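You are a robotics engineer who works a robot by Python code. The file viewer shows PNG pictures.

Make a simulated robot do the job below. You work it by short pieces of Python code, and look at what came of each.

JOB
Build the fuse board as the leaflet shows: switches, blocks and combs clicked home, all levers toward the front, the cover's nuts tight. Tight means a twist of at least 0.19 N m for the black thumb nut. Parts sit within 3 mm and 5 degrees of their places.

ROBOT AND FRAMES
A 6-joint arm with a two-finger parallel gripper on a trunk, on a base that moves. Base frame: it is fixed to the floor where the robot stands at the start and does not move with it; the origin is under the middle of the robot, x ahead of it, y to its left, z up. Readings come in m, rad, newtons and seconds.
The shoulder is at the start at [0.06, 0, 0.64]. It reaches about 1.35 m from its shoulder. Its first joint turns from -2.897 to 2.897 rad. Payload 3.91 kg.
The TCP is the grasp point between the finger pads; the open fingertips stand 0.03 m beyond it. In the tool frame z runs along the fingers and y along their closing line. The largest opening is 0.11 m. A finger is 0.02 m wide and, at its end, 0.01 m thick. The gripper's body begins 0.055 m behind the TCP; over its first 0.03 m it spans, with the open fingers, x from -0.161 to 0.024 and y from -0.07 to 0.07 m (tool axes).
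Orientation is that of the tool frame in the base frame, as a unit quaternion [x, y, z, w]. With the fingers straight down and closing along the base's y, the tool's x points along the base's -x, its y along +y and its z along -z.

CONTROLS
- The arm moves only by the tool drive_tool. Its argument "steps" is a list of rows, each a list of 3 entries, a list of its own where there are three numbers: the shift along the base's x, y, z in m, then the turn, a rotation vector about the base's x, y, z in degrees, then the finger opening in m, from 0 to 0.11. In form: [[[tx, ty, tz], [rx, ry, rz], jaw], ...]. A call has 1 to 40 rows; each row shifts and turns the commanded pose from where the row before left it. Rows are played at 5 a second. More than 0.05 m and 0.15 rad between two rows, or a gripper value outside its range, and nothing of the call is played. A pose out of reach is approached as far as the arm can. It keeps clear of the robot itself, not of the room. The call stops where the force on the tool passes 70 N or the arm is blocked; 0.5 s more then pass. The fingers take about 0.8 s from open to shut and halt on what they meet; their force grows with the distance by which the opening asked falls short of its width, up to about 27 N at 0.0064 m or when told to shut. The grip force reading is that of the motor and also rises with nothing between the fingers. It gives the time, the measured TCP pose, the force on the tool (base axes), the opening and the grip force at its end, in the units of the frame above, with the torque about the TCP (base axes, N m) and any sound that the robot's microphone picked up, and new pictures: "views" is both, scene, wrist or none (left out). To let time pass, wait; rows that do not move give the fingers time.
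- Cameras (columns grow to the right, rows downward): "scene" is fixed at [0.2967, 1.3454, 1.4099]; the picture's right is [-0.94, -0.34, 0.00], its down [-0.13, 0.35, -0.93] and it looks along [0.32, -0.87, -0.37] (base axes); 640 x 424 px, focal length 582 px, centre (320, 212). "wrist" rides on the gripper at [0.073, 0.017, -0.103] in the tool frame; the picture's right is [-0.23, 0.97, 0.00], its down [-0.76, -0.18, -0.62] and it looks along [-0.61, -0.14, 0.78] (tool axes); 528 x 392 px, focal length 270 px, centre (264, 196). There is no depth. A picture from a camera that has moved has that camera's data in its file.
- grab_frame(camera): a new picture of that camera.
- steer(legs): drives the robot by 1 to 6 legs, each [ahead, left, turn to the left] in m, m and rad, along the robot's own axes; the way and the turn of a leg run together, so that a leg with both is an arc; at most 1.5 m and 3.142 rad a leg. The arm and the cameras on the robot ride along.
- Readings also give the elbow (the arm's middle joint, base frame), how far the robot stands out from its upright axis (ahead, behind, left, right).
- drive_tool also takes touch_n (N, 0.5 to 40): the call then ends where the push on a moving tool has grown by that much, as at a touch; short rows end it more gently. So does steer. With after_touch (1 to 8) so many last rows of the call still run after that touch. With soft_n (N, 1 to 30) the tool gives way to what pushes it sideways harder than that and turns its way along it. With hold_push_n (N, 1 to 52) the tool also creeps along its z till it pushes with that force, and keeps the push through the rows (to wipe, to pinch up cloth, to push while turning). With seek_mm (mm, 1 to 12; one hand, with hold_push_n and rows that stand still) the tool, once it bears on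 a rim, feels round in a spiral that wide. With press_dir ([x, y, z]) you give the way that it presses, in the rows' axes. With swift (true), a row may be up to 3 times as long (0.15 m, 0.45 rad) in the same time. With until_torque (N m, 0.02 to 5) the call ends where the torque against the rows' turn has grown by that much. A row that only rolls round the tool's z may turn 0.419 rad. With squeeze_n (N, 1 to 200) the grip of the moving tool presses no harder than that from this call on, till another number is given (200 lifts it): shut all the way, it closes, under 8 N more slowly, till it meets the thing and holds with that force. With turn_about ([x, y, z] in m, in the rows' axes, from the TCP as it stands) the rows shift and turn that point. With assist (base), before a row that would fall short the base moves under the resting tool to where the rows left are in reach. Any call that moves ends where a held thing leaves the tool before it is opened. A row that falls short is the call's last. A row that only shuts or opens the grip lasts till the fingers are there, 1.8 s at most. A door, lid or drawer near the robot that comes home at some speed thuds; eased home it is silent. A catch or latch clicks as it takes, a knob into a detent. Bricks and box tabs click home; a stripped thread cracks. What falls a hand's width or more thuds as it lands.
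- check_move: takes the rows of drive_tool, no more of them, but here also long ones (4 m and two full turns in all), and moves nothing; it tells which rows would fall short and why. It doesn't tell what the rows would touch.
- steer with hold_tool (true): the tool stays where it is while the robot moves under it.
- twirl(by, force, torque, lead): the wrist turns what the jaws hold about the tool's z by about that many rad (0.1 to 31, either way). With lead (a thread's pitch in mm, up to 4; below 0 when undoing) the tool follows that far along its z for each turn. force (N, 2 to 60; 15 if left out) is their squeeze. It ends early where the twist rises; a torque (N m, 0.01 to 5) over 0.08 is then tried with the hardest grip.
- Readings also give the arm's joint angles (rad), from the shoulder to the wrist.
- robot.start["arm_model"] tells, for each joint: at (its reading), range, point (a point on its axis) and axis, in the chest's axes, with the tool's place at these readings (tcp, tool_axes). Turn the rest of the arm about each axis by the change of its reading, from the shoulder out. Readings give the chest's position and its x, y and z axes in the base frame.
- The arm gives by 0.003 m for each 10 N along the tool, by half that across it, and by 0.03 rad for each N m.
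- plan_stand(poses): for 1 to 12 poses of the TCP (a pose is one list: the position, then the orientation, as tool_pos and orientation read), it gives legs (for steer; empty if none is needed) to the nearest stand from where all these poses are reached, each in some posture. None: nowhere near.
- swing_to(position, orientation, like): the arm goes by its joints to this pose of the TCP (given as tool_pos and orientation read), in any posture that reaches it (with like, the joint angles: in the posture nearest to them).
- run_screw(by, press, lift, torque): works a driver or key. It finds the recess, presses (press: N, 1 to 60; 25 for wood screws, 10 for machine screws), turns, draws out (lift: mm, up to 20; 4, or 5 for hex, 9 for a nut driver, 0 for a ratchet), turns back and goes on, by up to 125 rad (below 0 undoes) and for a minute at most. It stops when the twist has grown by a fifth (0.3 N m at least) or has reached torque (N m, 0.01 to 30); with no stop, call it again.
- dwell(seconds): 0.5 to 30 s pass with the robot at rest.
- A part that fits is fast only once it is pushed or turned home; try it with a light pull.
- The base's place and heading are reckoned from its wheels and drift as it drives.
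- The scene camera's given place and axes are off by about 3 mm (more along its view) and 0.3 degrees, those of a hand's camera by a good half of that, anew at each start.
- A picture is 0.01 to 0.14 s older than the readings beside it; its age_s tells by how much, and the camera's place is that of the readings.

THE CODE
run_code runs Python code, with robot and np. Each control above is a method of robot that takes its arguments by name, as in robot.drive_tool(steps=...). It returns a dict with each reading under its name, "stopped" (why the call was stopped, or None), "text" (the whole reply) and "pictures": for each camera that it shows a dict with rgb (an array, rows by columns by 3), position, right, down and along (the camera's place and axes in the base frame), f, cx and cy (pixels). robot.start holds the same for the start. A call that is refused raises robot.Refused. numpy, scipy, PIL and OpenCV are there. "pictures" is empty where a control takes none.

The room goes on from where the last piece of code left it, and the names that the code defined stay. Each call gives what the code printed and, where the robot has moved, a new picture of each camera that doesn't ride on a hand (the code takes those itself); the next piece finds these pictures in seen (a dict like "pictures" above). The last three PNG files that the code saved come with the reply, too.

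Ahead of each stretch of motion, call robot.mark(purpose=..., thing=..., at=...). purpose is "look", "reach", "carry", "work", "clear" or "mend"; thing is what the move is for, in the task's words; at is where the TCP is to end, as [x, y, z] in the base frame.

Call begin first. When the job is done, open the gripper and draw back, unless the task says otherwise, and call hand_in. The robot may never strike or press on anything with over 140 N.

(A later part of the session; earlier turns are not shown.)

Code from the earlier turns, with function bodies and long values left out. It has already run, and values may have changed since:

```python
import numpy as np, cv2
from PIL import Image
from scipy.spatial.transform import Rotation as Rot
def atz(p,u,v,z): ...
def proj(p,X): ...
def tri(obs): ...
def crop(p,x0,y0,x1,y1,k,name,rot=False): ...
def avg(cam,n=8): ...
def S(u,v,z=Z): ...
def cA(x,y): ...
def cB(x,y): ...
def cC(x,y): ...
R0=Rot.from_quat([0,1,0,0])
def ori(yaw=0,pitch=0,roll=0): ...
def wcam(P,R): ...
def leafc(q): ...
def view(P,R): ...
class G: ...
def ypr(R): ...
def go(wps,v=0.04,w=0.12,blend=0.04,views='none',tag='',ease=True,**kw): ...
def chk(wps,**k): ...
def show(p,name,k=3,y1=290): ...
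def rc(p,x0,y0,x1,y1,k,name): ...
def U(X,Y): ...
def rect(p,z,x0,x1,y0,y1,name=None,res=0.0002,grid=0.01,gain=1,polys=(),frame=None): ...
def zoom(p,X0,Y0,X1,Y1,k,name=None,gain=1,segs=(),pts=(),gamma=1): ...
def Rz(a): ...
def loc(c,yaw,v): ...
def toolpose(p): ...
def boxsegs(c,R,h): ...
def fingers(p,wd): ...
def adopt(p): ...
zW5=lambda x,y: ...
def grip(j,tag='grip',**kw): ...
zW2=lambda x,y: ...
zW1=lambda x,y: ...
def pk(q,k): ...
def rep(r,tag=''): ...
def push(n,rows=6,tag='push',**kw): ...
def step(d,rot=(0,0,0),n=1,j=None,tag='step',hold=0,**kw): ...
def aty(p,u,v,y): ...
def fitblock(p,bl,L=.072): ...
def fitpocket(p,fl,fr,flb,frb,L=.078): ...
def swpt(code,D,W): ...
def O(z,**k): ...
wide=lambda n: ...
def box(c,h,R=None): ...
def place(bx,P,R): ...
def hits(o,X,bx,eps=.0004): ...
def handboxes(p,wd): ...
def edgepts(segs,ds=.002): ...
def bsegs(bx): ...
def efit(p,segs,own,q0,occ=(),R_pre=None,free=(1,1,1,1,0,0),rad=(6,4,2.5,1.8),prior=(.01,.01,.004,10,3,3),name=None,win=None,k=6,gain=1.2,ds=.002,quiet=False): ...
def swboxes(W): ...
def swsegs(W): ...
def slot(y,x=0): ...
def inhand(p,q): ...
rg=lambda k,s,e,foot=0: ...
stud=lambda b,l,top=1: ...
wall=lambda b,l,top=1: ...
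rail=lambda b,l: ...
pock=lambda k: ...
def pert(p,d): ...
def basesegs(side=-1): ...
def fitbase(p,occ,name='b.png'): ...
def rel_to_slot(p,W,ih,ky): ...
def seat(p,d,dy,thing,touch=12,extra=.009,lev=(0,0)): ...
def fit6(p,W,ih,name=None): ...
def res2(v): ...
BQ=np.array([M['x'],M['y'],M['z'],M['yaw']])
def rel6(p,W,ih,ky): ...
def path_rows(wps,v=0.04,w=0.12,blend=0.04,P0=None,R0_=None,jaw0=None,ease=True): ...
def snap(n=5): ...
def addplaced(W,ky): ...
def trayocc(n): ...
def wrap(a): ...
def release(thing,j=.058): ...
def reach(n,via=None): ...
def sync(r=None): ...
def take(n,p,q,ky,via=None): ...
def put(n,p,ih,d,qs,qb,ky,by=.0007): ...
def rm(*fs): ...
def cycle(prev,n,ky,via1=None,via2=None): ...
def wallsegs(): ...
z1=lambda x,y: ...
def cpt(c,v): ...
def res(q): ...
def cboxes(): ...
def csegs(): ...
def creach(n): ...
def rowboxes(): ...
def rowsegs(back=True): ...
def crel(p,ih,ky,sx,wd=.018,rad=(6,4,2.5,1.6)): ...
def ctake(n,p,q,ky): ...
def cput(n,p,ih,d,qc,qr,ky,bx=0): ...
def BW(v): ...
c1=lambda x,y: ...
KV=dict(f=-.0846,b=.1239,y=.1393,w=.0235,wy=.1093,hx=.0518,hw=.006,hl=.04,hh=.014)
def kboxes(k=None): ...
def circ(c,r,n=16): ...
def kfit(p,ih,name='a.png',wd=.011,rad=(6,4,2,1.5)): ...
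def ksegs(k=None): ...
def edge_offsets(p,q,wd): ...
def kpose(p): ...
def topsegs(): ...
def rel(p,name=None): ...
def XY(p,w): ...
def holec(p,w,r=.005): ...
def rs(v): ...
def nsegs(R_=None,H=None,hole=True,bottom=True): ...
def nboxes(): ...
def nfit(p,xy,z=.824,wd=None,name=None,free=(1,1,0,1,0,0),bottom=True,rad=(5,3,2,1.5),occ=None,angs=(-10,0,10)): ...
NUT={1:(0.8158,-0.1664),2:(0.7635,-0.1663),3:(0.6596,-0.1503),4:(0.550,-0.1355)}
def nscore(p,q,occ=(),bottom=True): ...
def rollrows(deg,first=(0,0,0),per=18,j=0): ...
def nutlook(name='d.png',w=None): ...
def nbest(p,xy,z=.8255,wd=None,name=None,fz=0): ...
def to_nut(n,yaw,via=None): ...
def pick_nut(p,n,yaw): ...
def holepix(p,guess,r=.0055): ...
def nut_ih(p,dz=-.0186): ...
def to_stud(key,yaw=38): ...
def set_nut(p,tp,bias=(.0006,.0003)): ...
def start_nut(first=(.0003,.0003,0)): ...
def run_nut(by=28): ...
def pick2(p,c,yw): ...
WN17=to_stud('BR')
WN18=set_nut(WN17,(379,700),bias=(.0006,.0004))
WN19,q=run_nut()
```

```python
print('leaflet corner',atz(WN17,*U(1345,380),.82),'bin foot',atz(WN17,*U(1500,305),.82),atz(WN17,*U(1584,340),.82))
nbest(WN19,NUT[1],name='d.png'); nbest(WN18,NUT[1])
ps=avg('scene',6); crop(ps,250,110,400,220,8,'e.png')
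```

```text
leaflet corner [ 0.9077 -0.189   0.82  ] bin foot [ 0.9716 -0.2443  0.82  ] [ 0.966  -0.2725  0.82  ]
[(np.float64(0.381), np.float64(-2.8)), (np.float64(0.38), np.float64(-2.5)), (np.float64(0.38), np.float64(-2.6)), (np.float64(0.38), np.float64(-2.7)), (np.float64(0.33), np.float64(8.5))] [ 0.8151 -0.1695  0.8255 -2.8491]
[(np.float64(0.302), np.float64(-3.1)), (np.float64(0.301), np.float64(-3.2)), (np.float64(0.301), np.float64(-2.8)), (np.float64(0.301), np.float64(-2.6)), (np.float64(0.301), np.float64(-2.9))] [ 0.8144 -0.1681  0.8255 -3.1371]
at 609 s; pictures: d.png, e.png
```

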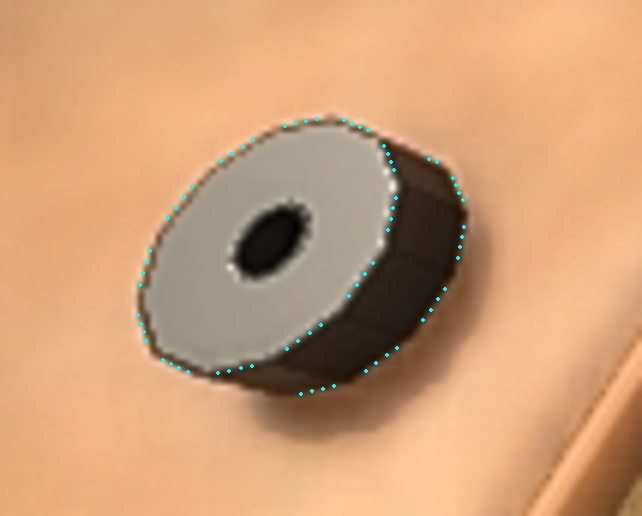

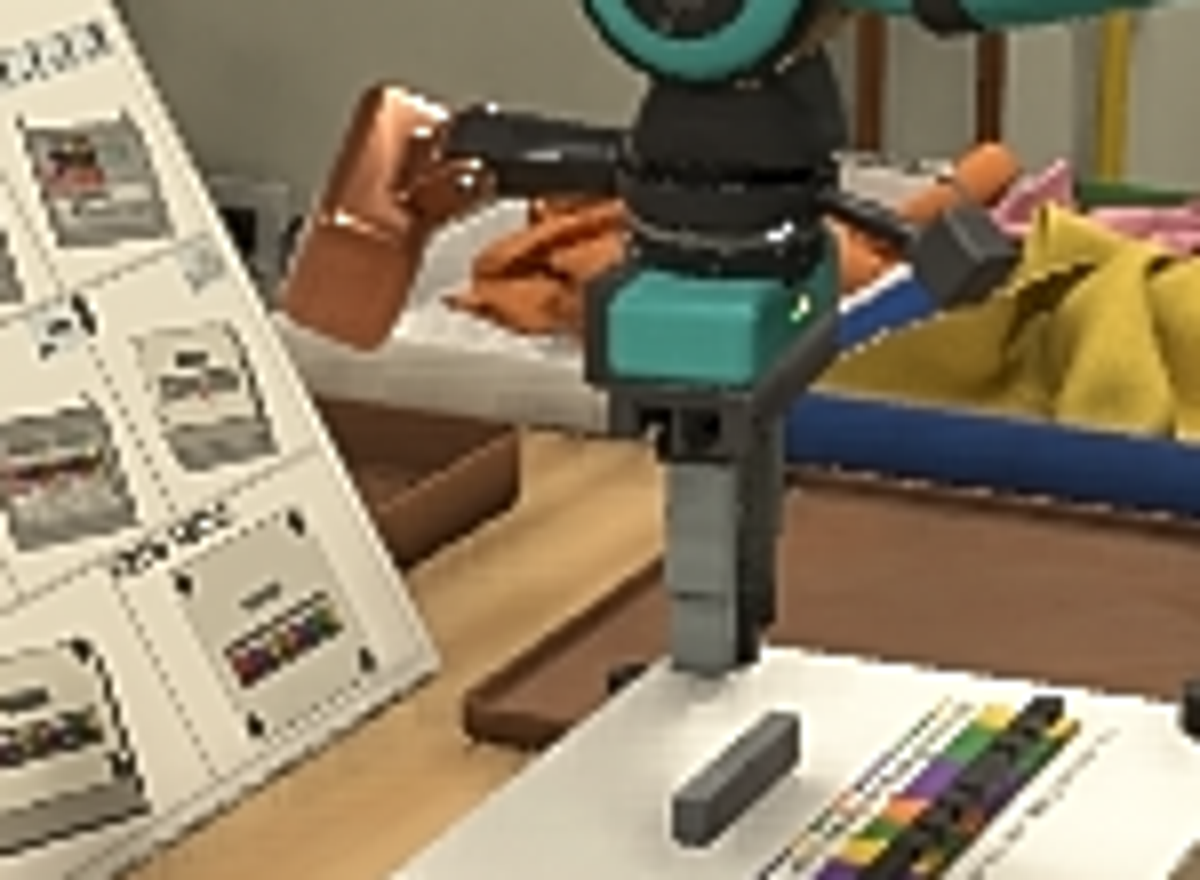

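```python
NUT[1]=(.8148,-.1685)
WN21,q=to_nut(NUT[1],-63); show(WN21,'c.png')
print(holepix(WN21,[q[0],q[1],.8395]))
```

```text
15 every row is in reach
 t 612.1 pos [0.8163, -0.1702, 0.8888] ypr [-62.93  -0.1   -0.06] F [0.3, -0.5, 1.3] M [-0.01, 0.02, -0.03] w 0.0368 gf 0.0 | stop: None | {}
cam-derived [ 0.8142 -0.1721  0.8887] [-62.78   0.05  -0.05]  cmd [ 0.8148 -0.1685  0.888 ] [-63.  -0.   0.]
[(np.float64(0.266), np.float64(-2.5)), (np.float64(0.266), np.float64(-2.7)), (np.float64(0.266), np.float64(-2.3)), (np.float64(0.265), np.float64(-2.3)), (np.float64(0.265), np.float64(-2.1))] [ 0.8147 -0.1695  0.825  -2.5285]
(array([ 0.8144, -0.1689,  0.8395]), np.float64(0.006784365080254462))
at 612 s; pictures: scene, d.png, c.png
```

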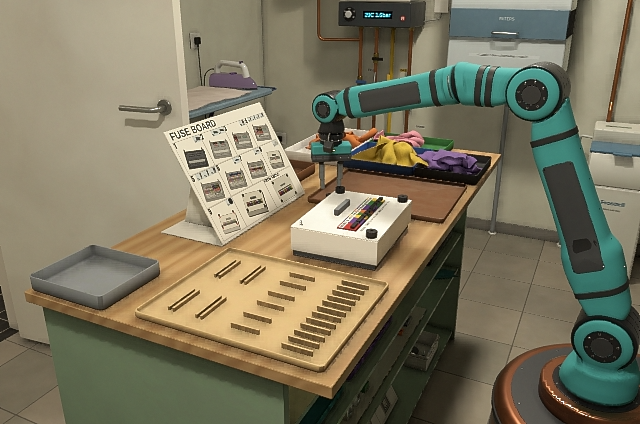

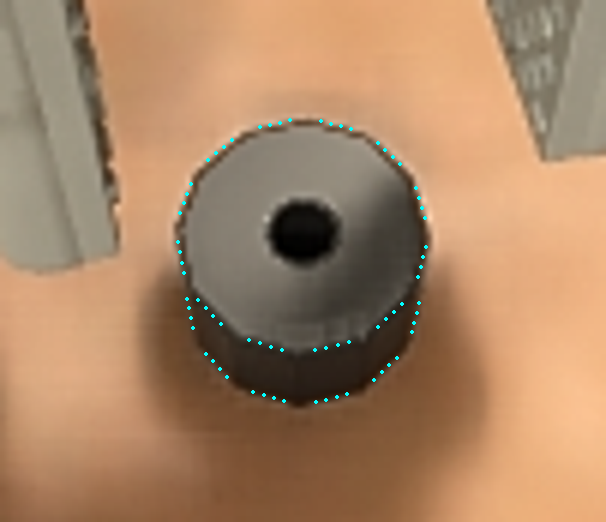

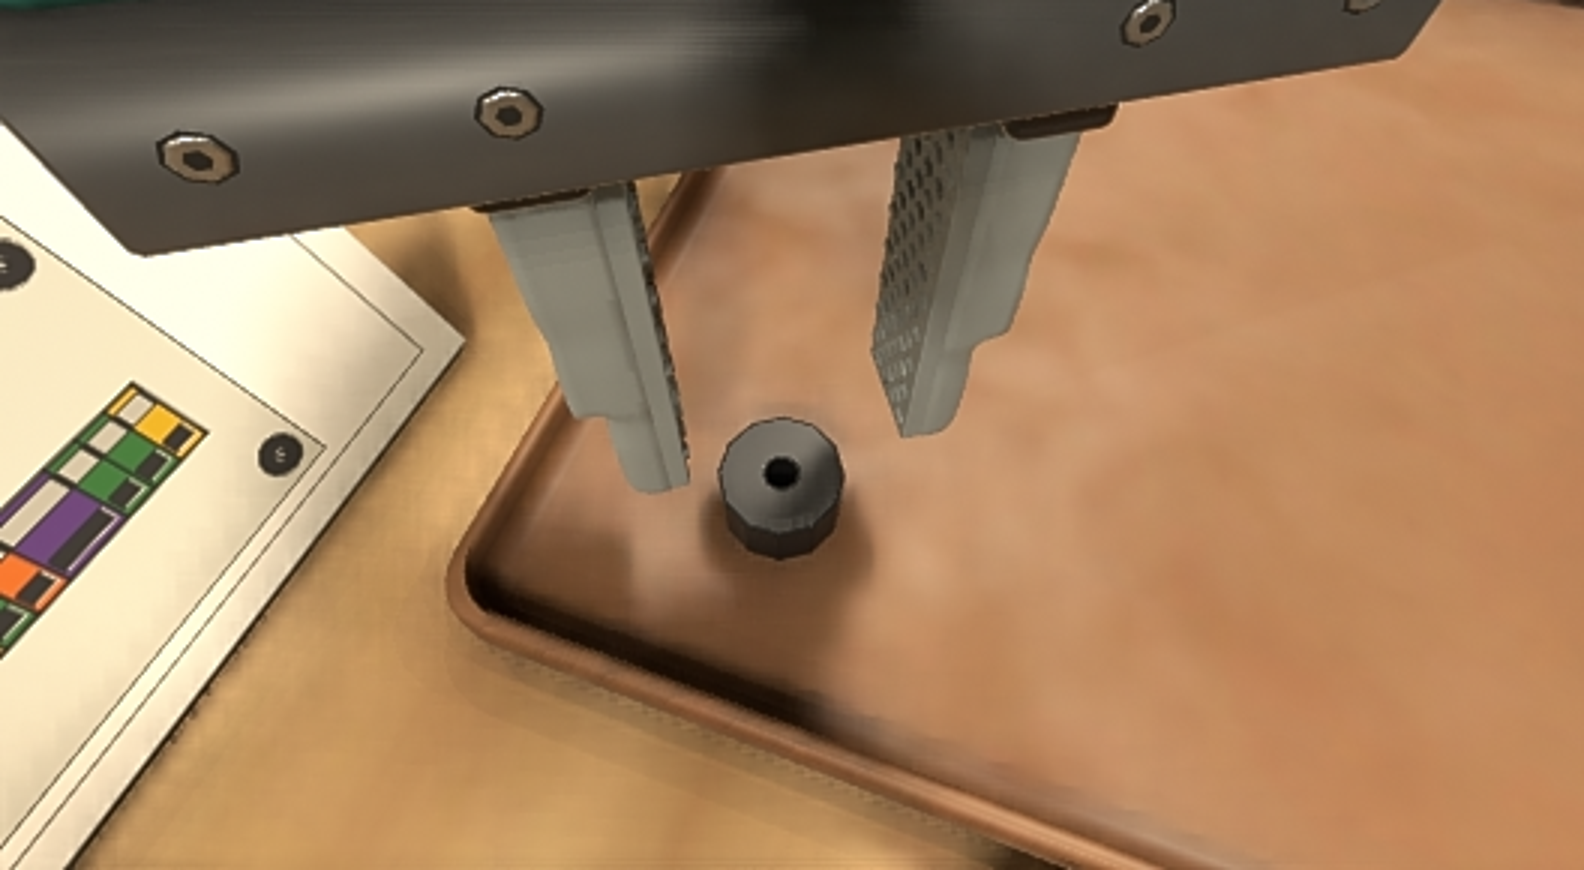

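```python
WN22=pick2(WN21,(.8145,-.1692),-62.6)
WN23=to_stud('BL')
```

```text
down t 613.9 pos [0.8172, -0.1669, 0.8593] ypr [-62.93  -0.1   -0.06] F [0.6, 0.0, 0.1] M [-0.02, 0.03, -0.01] w 0.0368 gf 0.0 | stop: None | {}
grip t 614.6 pos [0.8177, -0.1667, 0.859] ypr [-62.93  -0.1   -0.06] F [1.2, 0.1, 0.9] M [-0.01, -0.01, -0.03] w 0.0248 gf 27.3 | stop: None | {'mean force': [0.0, -0.05, -0.17]}
cam-derived [ 0.8154 -0.1685  0.8587] [-62.98  -0.    -0.07]  cmd [ 0.8145 -0.1692  0.8588] [-62.6  -0.    0. ]
hole in hand [-0.      0.0002 -0.0186] 0.0066
18 every row is in reach
 t 619.2 pos [0.76, 0.2036, 0.9769] ypr [37.56  0.04  0.11] F [0.0, 0.1, -0.2] M [-0.02, -0.01, 0.0] w 0.0248 gf 26.5 | stop: None | {}
cam-derived [0.7604 0.2039 0.9772] [37.66  0.1   0.04]  cmd [0.7584 0.2019 0.977 ] [38. -0.  0.]
hole in hand [-0.0001  0.0001 -0.0186] 0.0064
at 619 s; pictures: scene, d.png, c.png
```

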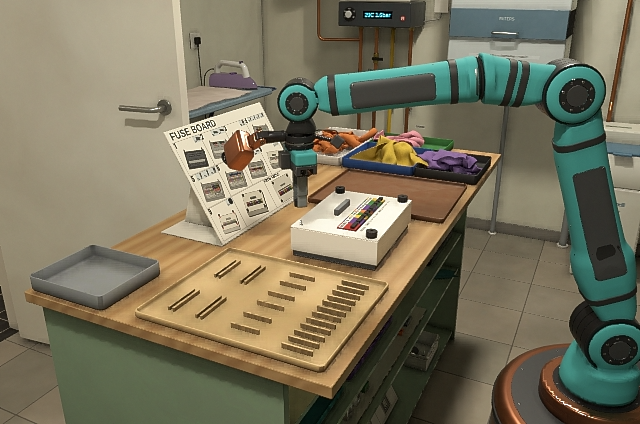

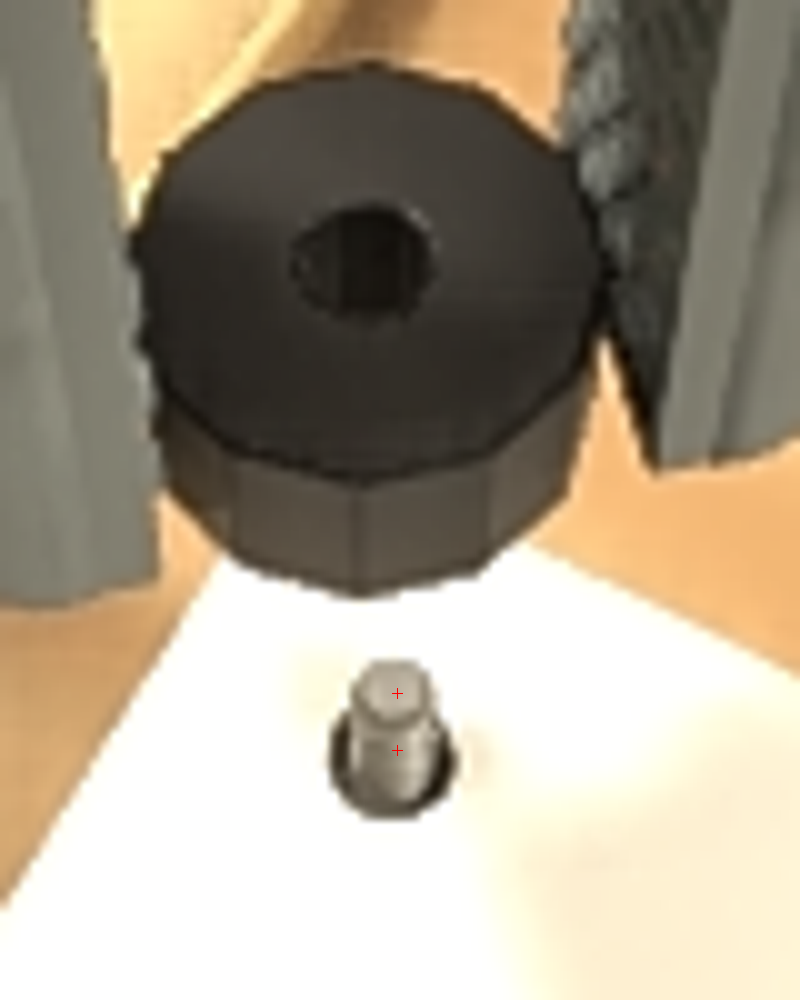

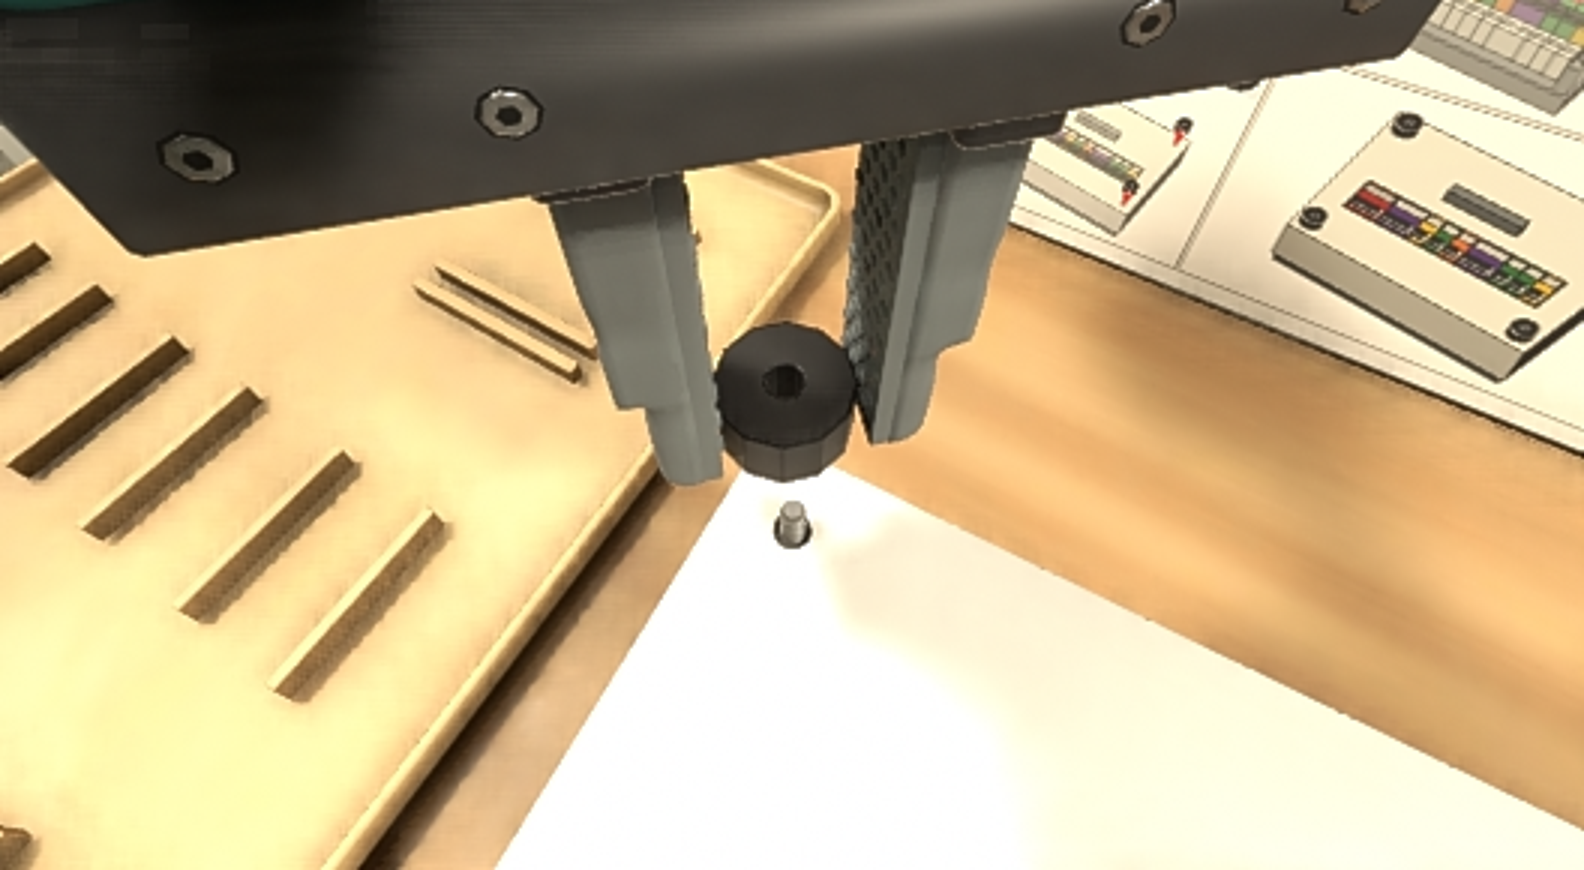

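```python
WN24=set_nut(WN23,(392,691),bias=(.0004,.0005))
```

```text
hole in hand [-0.0001  0.0001 -0.0186] 0.0064
stud [0.7594 0.2023 0.9062] shift [-0.0004 -0.0011]
near t 620.8 pos [0.7589, 0.2009, 0.9423] ypr [37.56  0.04  0.11] F [1.0, -0.1, 0.8] M [-0.01, -0.01, -0.02] w 0.0248 gf 27.1 | stop: None | {}
touch t 622.4 pos [0.7584, 0.2031, 0.9374] ypr [37.56 -0.    0.  ] F [-0.9, -1.9, -1.0] M [-0.08, 0.04, 0.01] w 0.0248 gf 27.1 | stop: stopped in row 6: the force on the tool changed by as much as was asked; the commanded pose now lies on the row's line, as far along as the tool got | {'stopped in row 6': "the force on the tool changed by as much as was asked; the commanded pose now lies on the row's line, as far along as the tool got"}
pushed aside [-0.0005  0.0022]
cam-derived [0.7577 0.2023 0.9375] [37.77 -0.09  0.  ]  cmd [0.7575 0.2036 0.9374] [37.56 -0.    0.  ]
hole in hand [-0.0001  0.0003 -0.0186] 0.0066
at 622 s; pictures: scene, c.png
```

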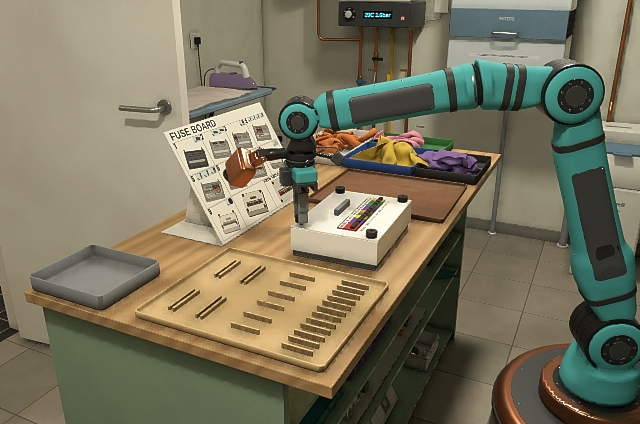

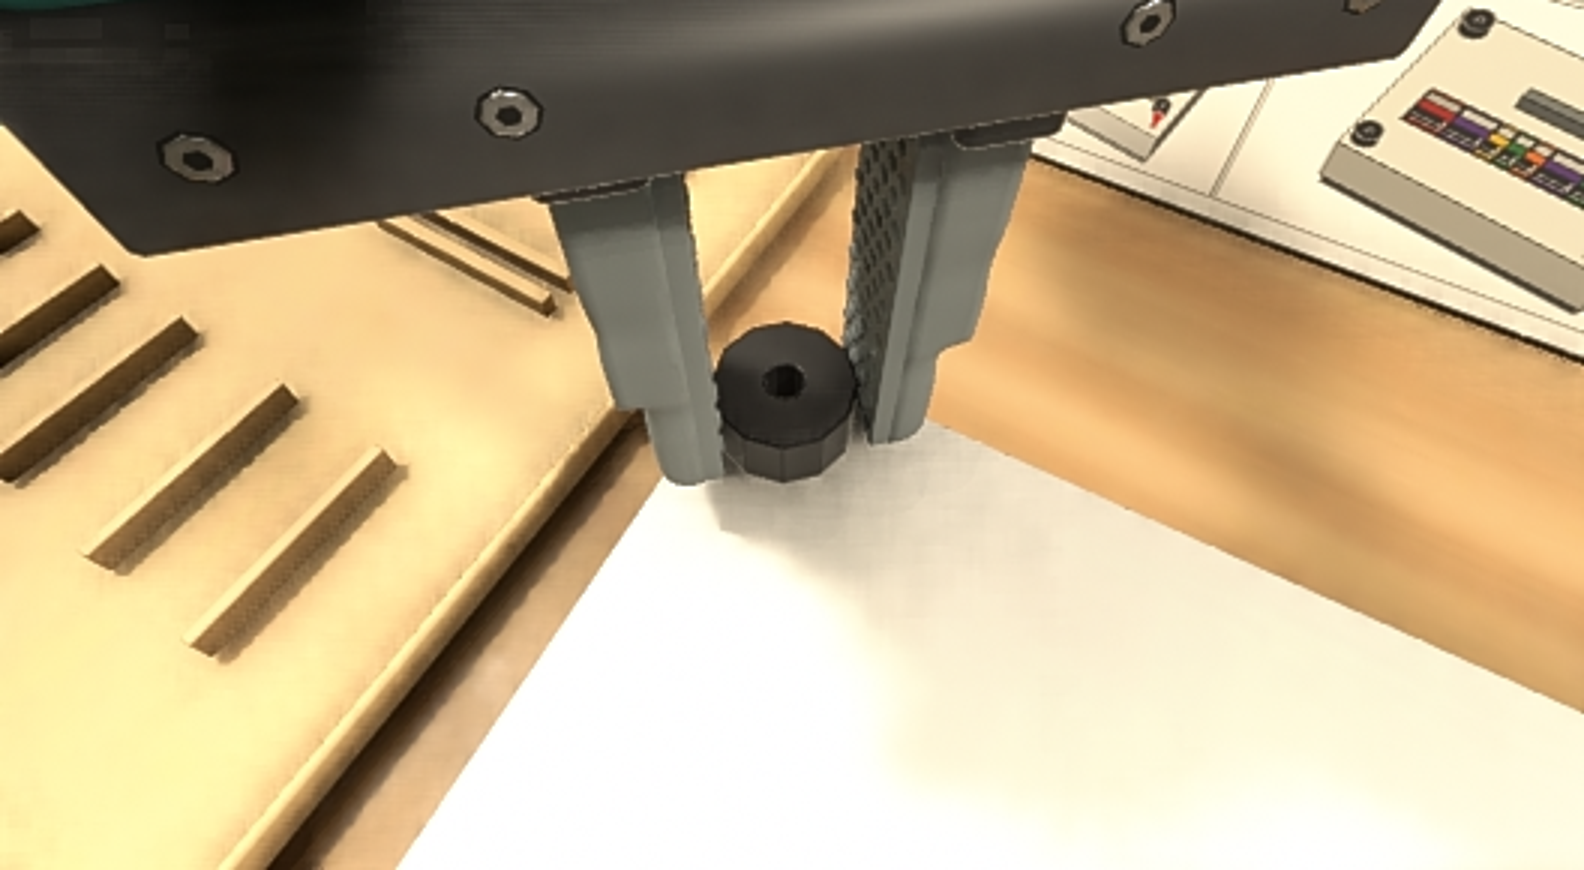

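```python
k=KV; cs2=[np.array([[k['f'],k['y'],0],[k['b'],k['y'],0]]),np.array([[k['b'],-k['y'],0],[k['b'],k['y'],0]])]
def cfit(p,segs,name=None):
    Rh=p['R']*R0.inv(); occ=handboxes(p,.025)+place(nboxes(),p['P']+Rh.apply([0,0,-.0326]),Rh)
    return efit(p,segs,[],[.6465,.088,.8963,-3.6],occ=occ,free=(1,1,0,1,0,0),rad=(5,3,2),name=name)
q1=cfit(WN23,cs2); q2=cfit(WN24,cs2,'d.png')
s1=atz(WN23,*G.f(392,691),.9062)
sl=Rot.from_euler('z',-q1[3],degrees=True).apply(s1-q1[:3]); s2=q2[:3]+Rot.from_euler('z',q2[3],degrees=True).apply(sl)
nc=WN24['P']+(WN24['R']*R0.inv()).apply([-.0001,.0003,-.0326]); print('stud',s2,'nut',nc,'d',s2-nc)
```

```text
fit [ 0.6464  0.0878  0.8963 -3.6003  0.      0.    ] n 124 / 124 med 0.1
fit [ 0.6443  0.0871  0.8963 -3.4121  0.      0.    ] n 87 / 87 med 0.07
stud [0.757  0.202  0.9062] nut [0.7574 0.2025 0.9049] d [-0.0004 -0.0005  0.0013]
at 622 s; pictures: d.png
```

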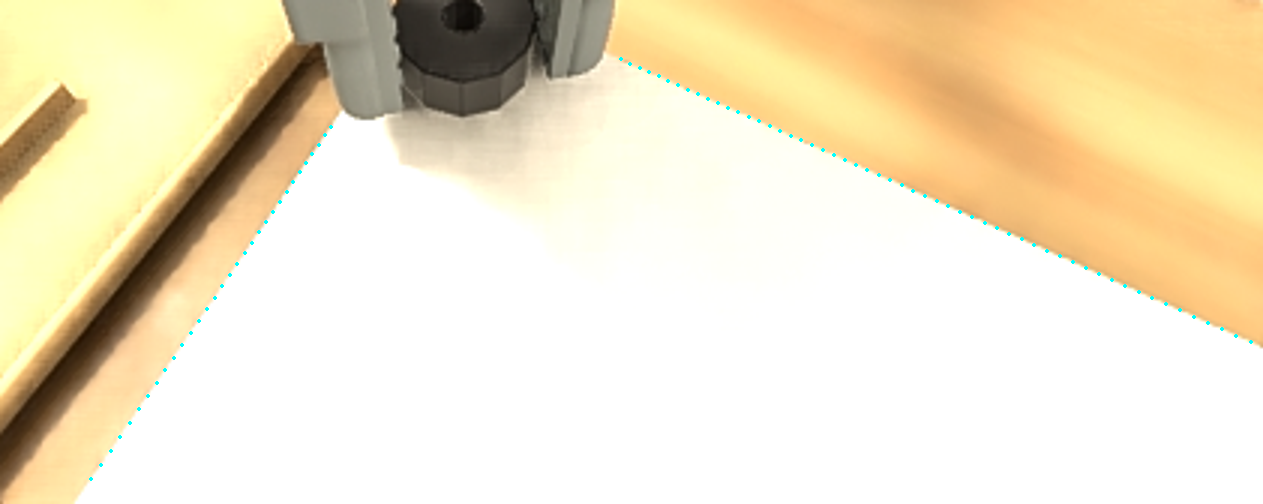

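```python
P0=G.P.copy()
r=go([([P0[0]-.0004,P0[1]-.0007,P0[2]-.001],None,0),([P0[0]-.0004,P0[1]-.0007,.9295],None,0)],v=.002,blend=.001,touch_n=5,tag='touch')
```

```text
touch t 624.0 pos [0.7599, 0.2022, 0.9341] ypr [37.56 -0.    0.  ] F [-0.3, -2.4, 1.9] M [-0.08, 0.03, -0.01] w 0.0248 gf 26.4 | stop: stopped in row 6: the force on the tool changed by as much as was asked; the commanded pose now lies on the row's line, as far along as the tool got | {'stopped in row 6': "the force on the tool changed by as much as was asked; the commanded pose now lies on the row's line, as far along as the tool got"}
at 624 s; pictures: scene
```

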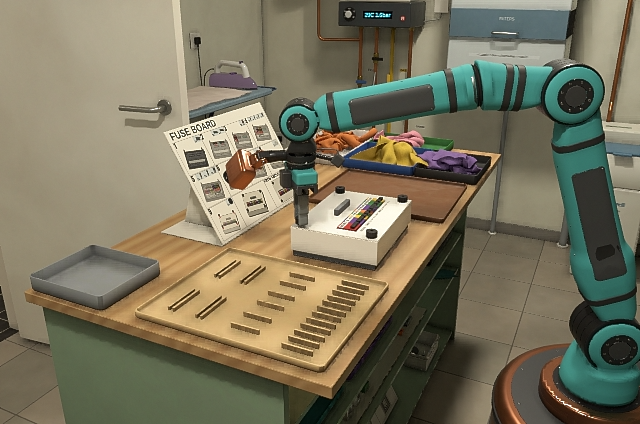

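```python
r=start_nut(first=(.0007,.0004,0))
```

```text
start t 627.0 pos [0.76, 0.203, 0.9324] ypr [-112.02   -0.06   -0.1 ] F [-0.8, 0.4, 3.3] M [0.01, 0.01, 0.03] w 0.0248 gf 26.7 | stop: None | {}
at 627 s; pictures: scene
```

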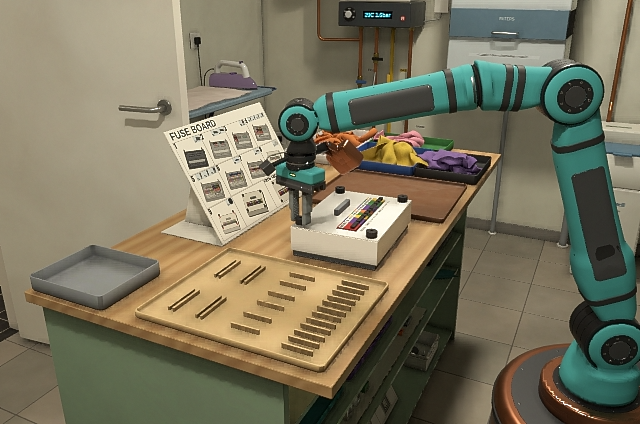

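```python
WN25,q=run_nut()
```

```text
twirl t 691.9 pos [0.759, 0.2011, 0.9302] ypr [-132.1    -0.27    0.24] F [-0.2, -0.1, 0.2] M [-0.01, -0.03, 0.02] w 0.0391 gf 0.1 | stop: None | {'mean force': [-0.27, -0.09, 0.15], 'fingers rolled': 19.199, 'strokes': 7}
cam-derived [0.7569 0.2005 0.93  ] [-132.18   -0.22    0.39]  cmd [0.7572 0.2008 0.9302] [-132.1    -0.27    0.24]
fit [   0.7576    0.2005    0.8963 -128.8242    0.        0.    ] n 72 / 72 med 0.17
in hand [-0.0003  0.0003 -0.0337]
at 692 s; pictures: scene, d.png, c.png
```

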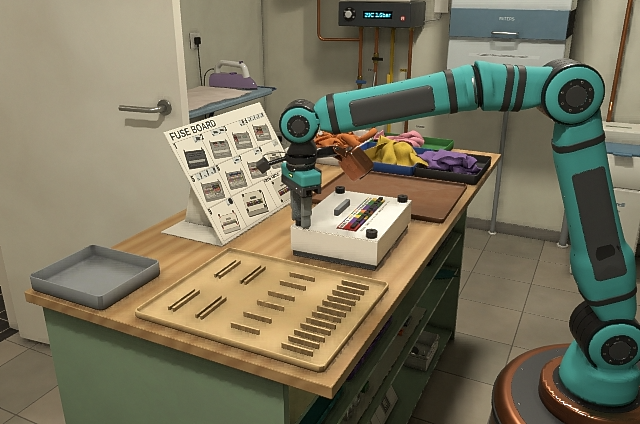

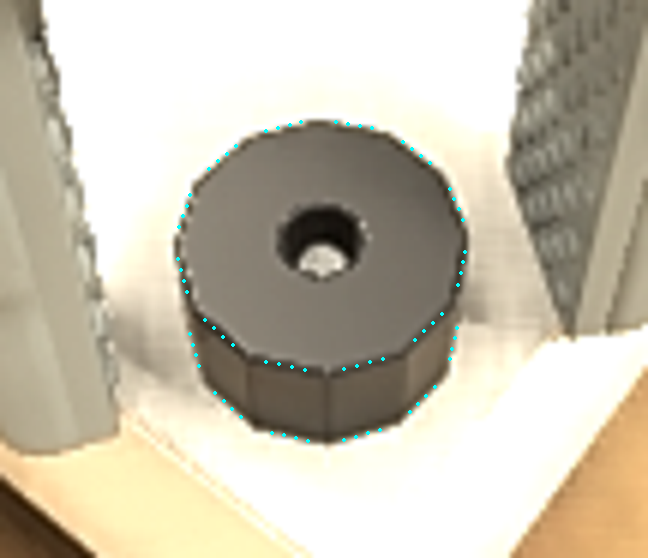

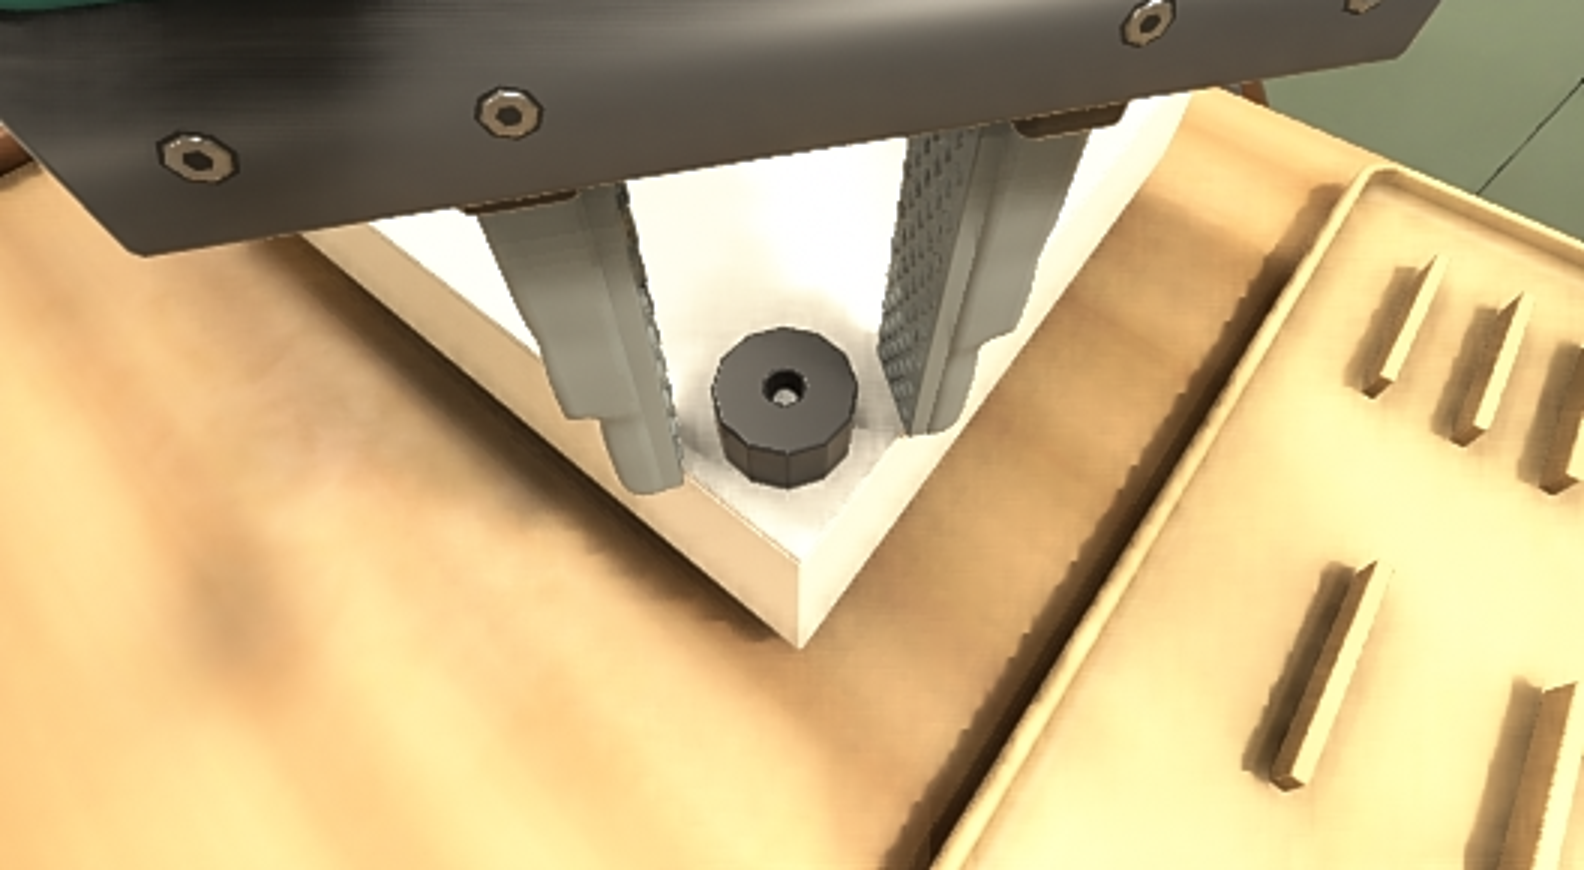

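```python
WN26,q=run_nut(by=10)
```

```text
twirl t 722.5 pos [0.7593, 0.2011, 0.9296] ypr [43.79  0.62 -0.  ] F [-0.4, -0.4, -0.1] M [0.05, 0.01, 0.01] w 0.0393 gf 0.1 | stop: the twist at the wrist rose to the torque asked for | {'mean force': [-0.05, 0.37, 0.4], 'fingers rolled': 4.154, 'strokes': 4}
cam-derived [0.758  0.2014 0.9303] [43.78  0.55 -0.06]  cmd [0.7583 0.2016 0.9296] [43.79  0.62 -0.  ]
fit [ 0.758   0.202   0.8979 55.5925  0.      0.    ] n 72 / 72 med 0.3
in hand [ 0.      0.0005 -0.0324]
at 722 s; pictures: scene, d.png, c.png
```

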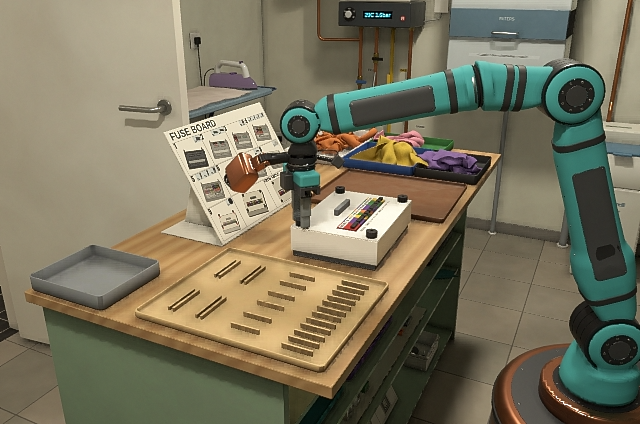

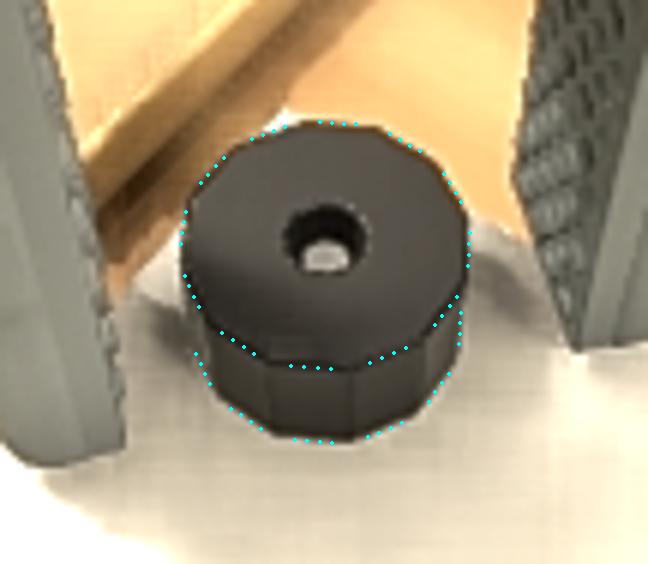

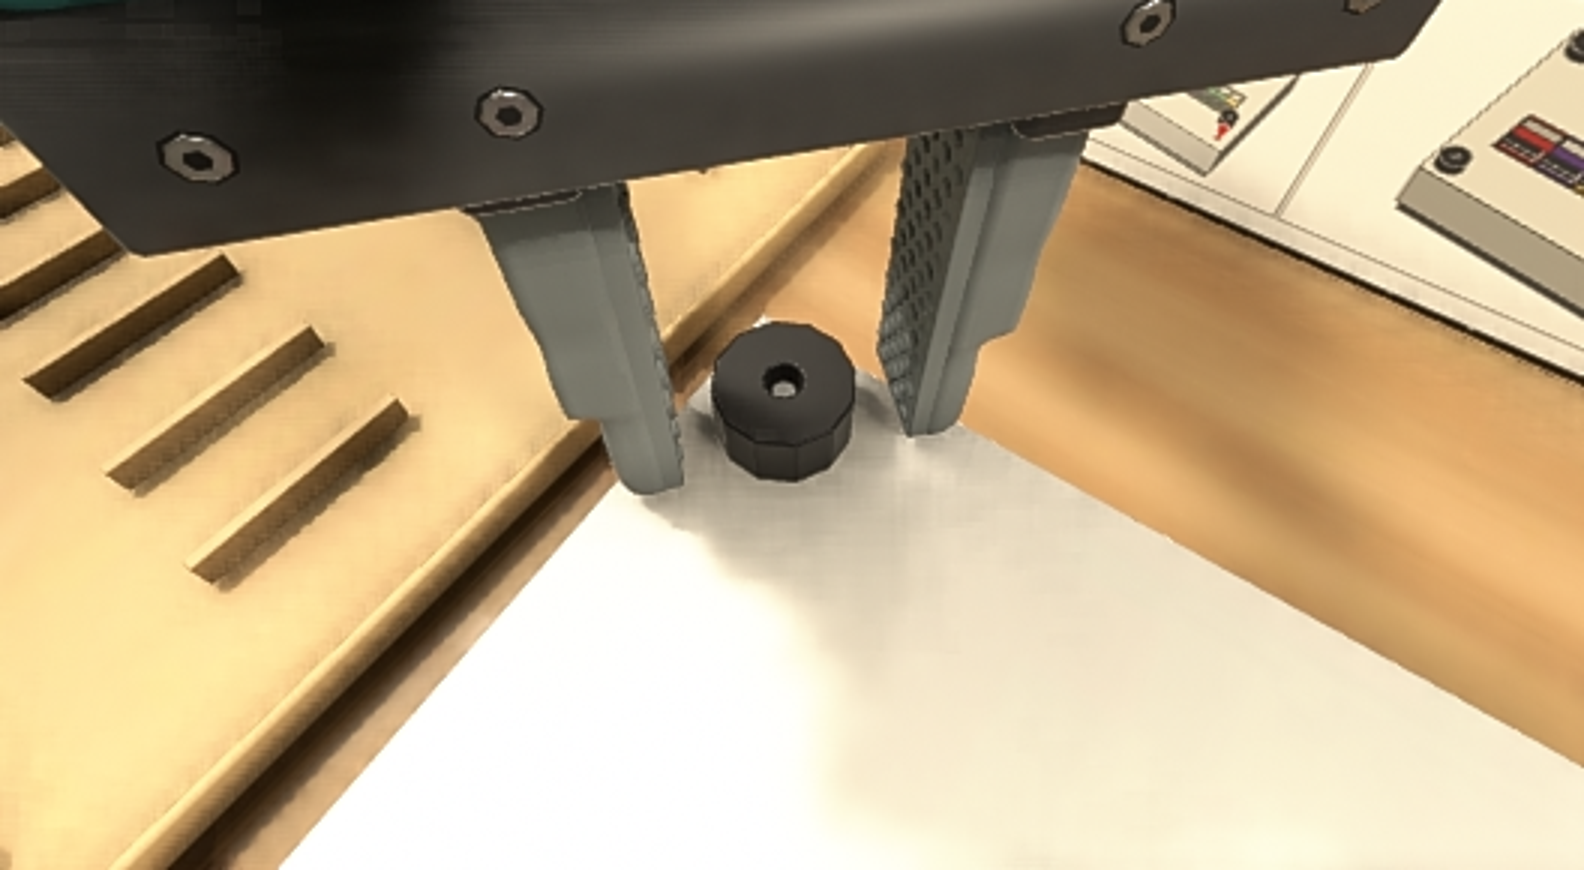

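```python
sync(); P0=G.P.copy(); y0=ypr(G.R)[0]
robot.mark(purpose='clear',thing='fuse board',at=[.57,.10,1.12])
wps=[([P0[0],P0[1],.99],ori(y0),.042,.025),([.57,.10,1.12],ori(0),.08)]
chk(wps); r=go(wps,v=.04,w=.14,blend=.04)
WE=snap(); Image.fromarray(WE['rgb'][::-1,::-1]).resize((1320,980),Image.BICUBIC).save('c.png')
rect(WE,.899,-.11,.14,-.16,.16,'d.png',res=.00025,grid=0,frame=((BQ[0],BQ[1]),BQ[3]),gain=.95)
ps=avg('scene',8); crop(ps,280,170,425,280,9,'e.png')
```

```text
11 every row is in reach
 t 726.0 pos [0.572, 0.0983, 1.1206] ypr [-0.34 -0.    0.  ] F [0.3, -0.3, -0.6] M [0.01, 0.0, 0.02] w 0.0799 gf 0.1 | stop: None | {}
cam-derived [0.5706 0.0993 1.12  ] [-0.32 -0.   -0.06]  cmd [0.57 0.1  1.12] [ 0. -0.  0.]
at 726 s; pictures: scene, c.png, d.png, e.png
```

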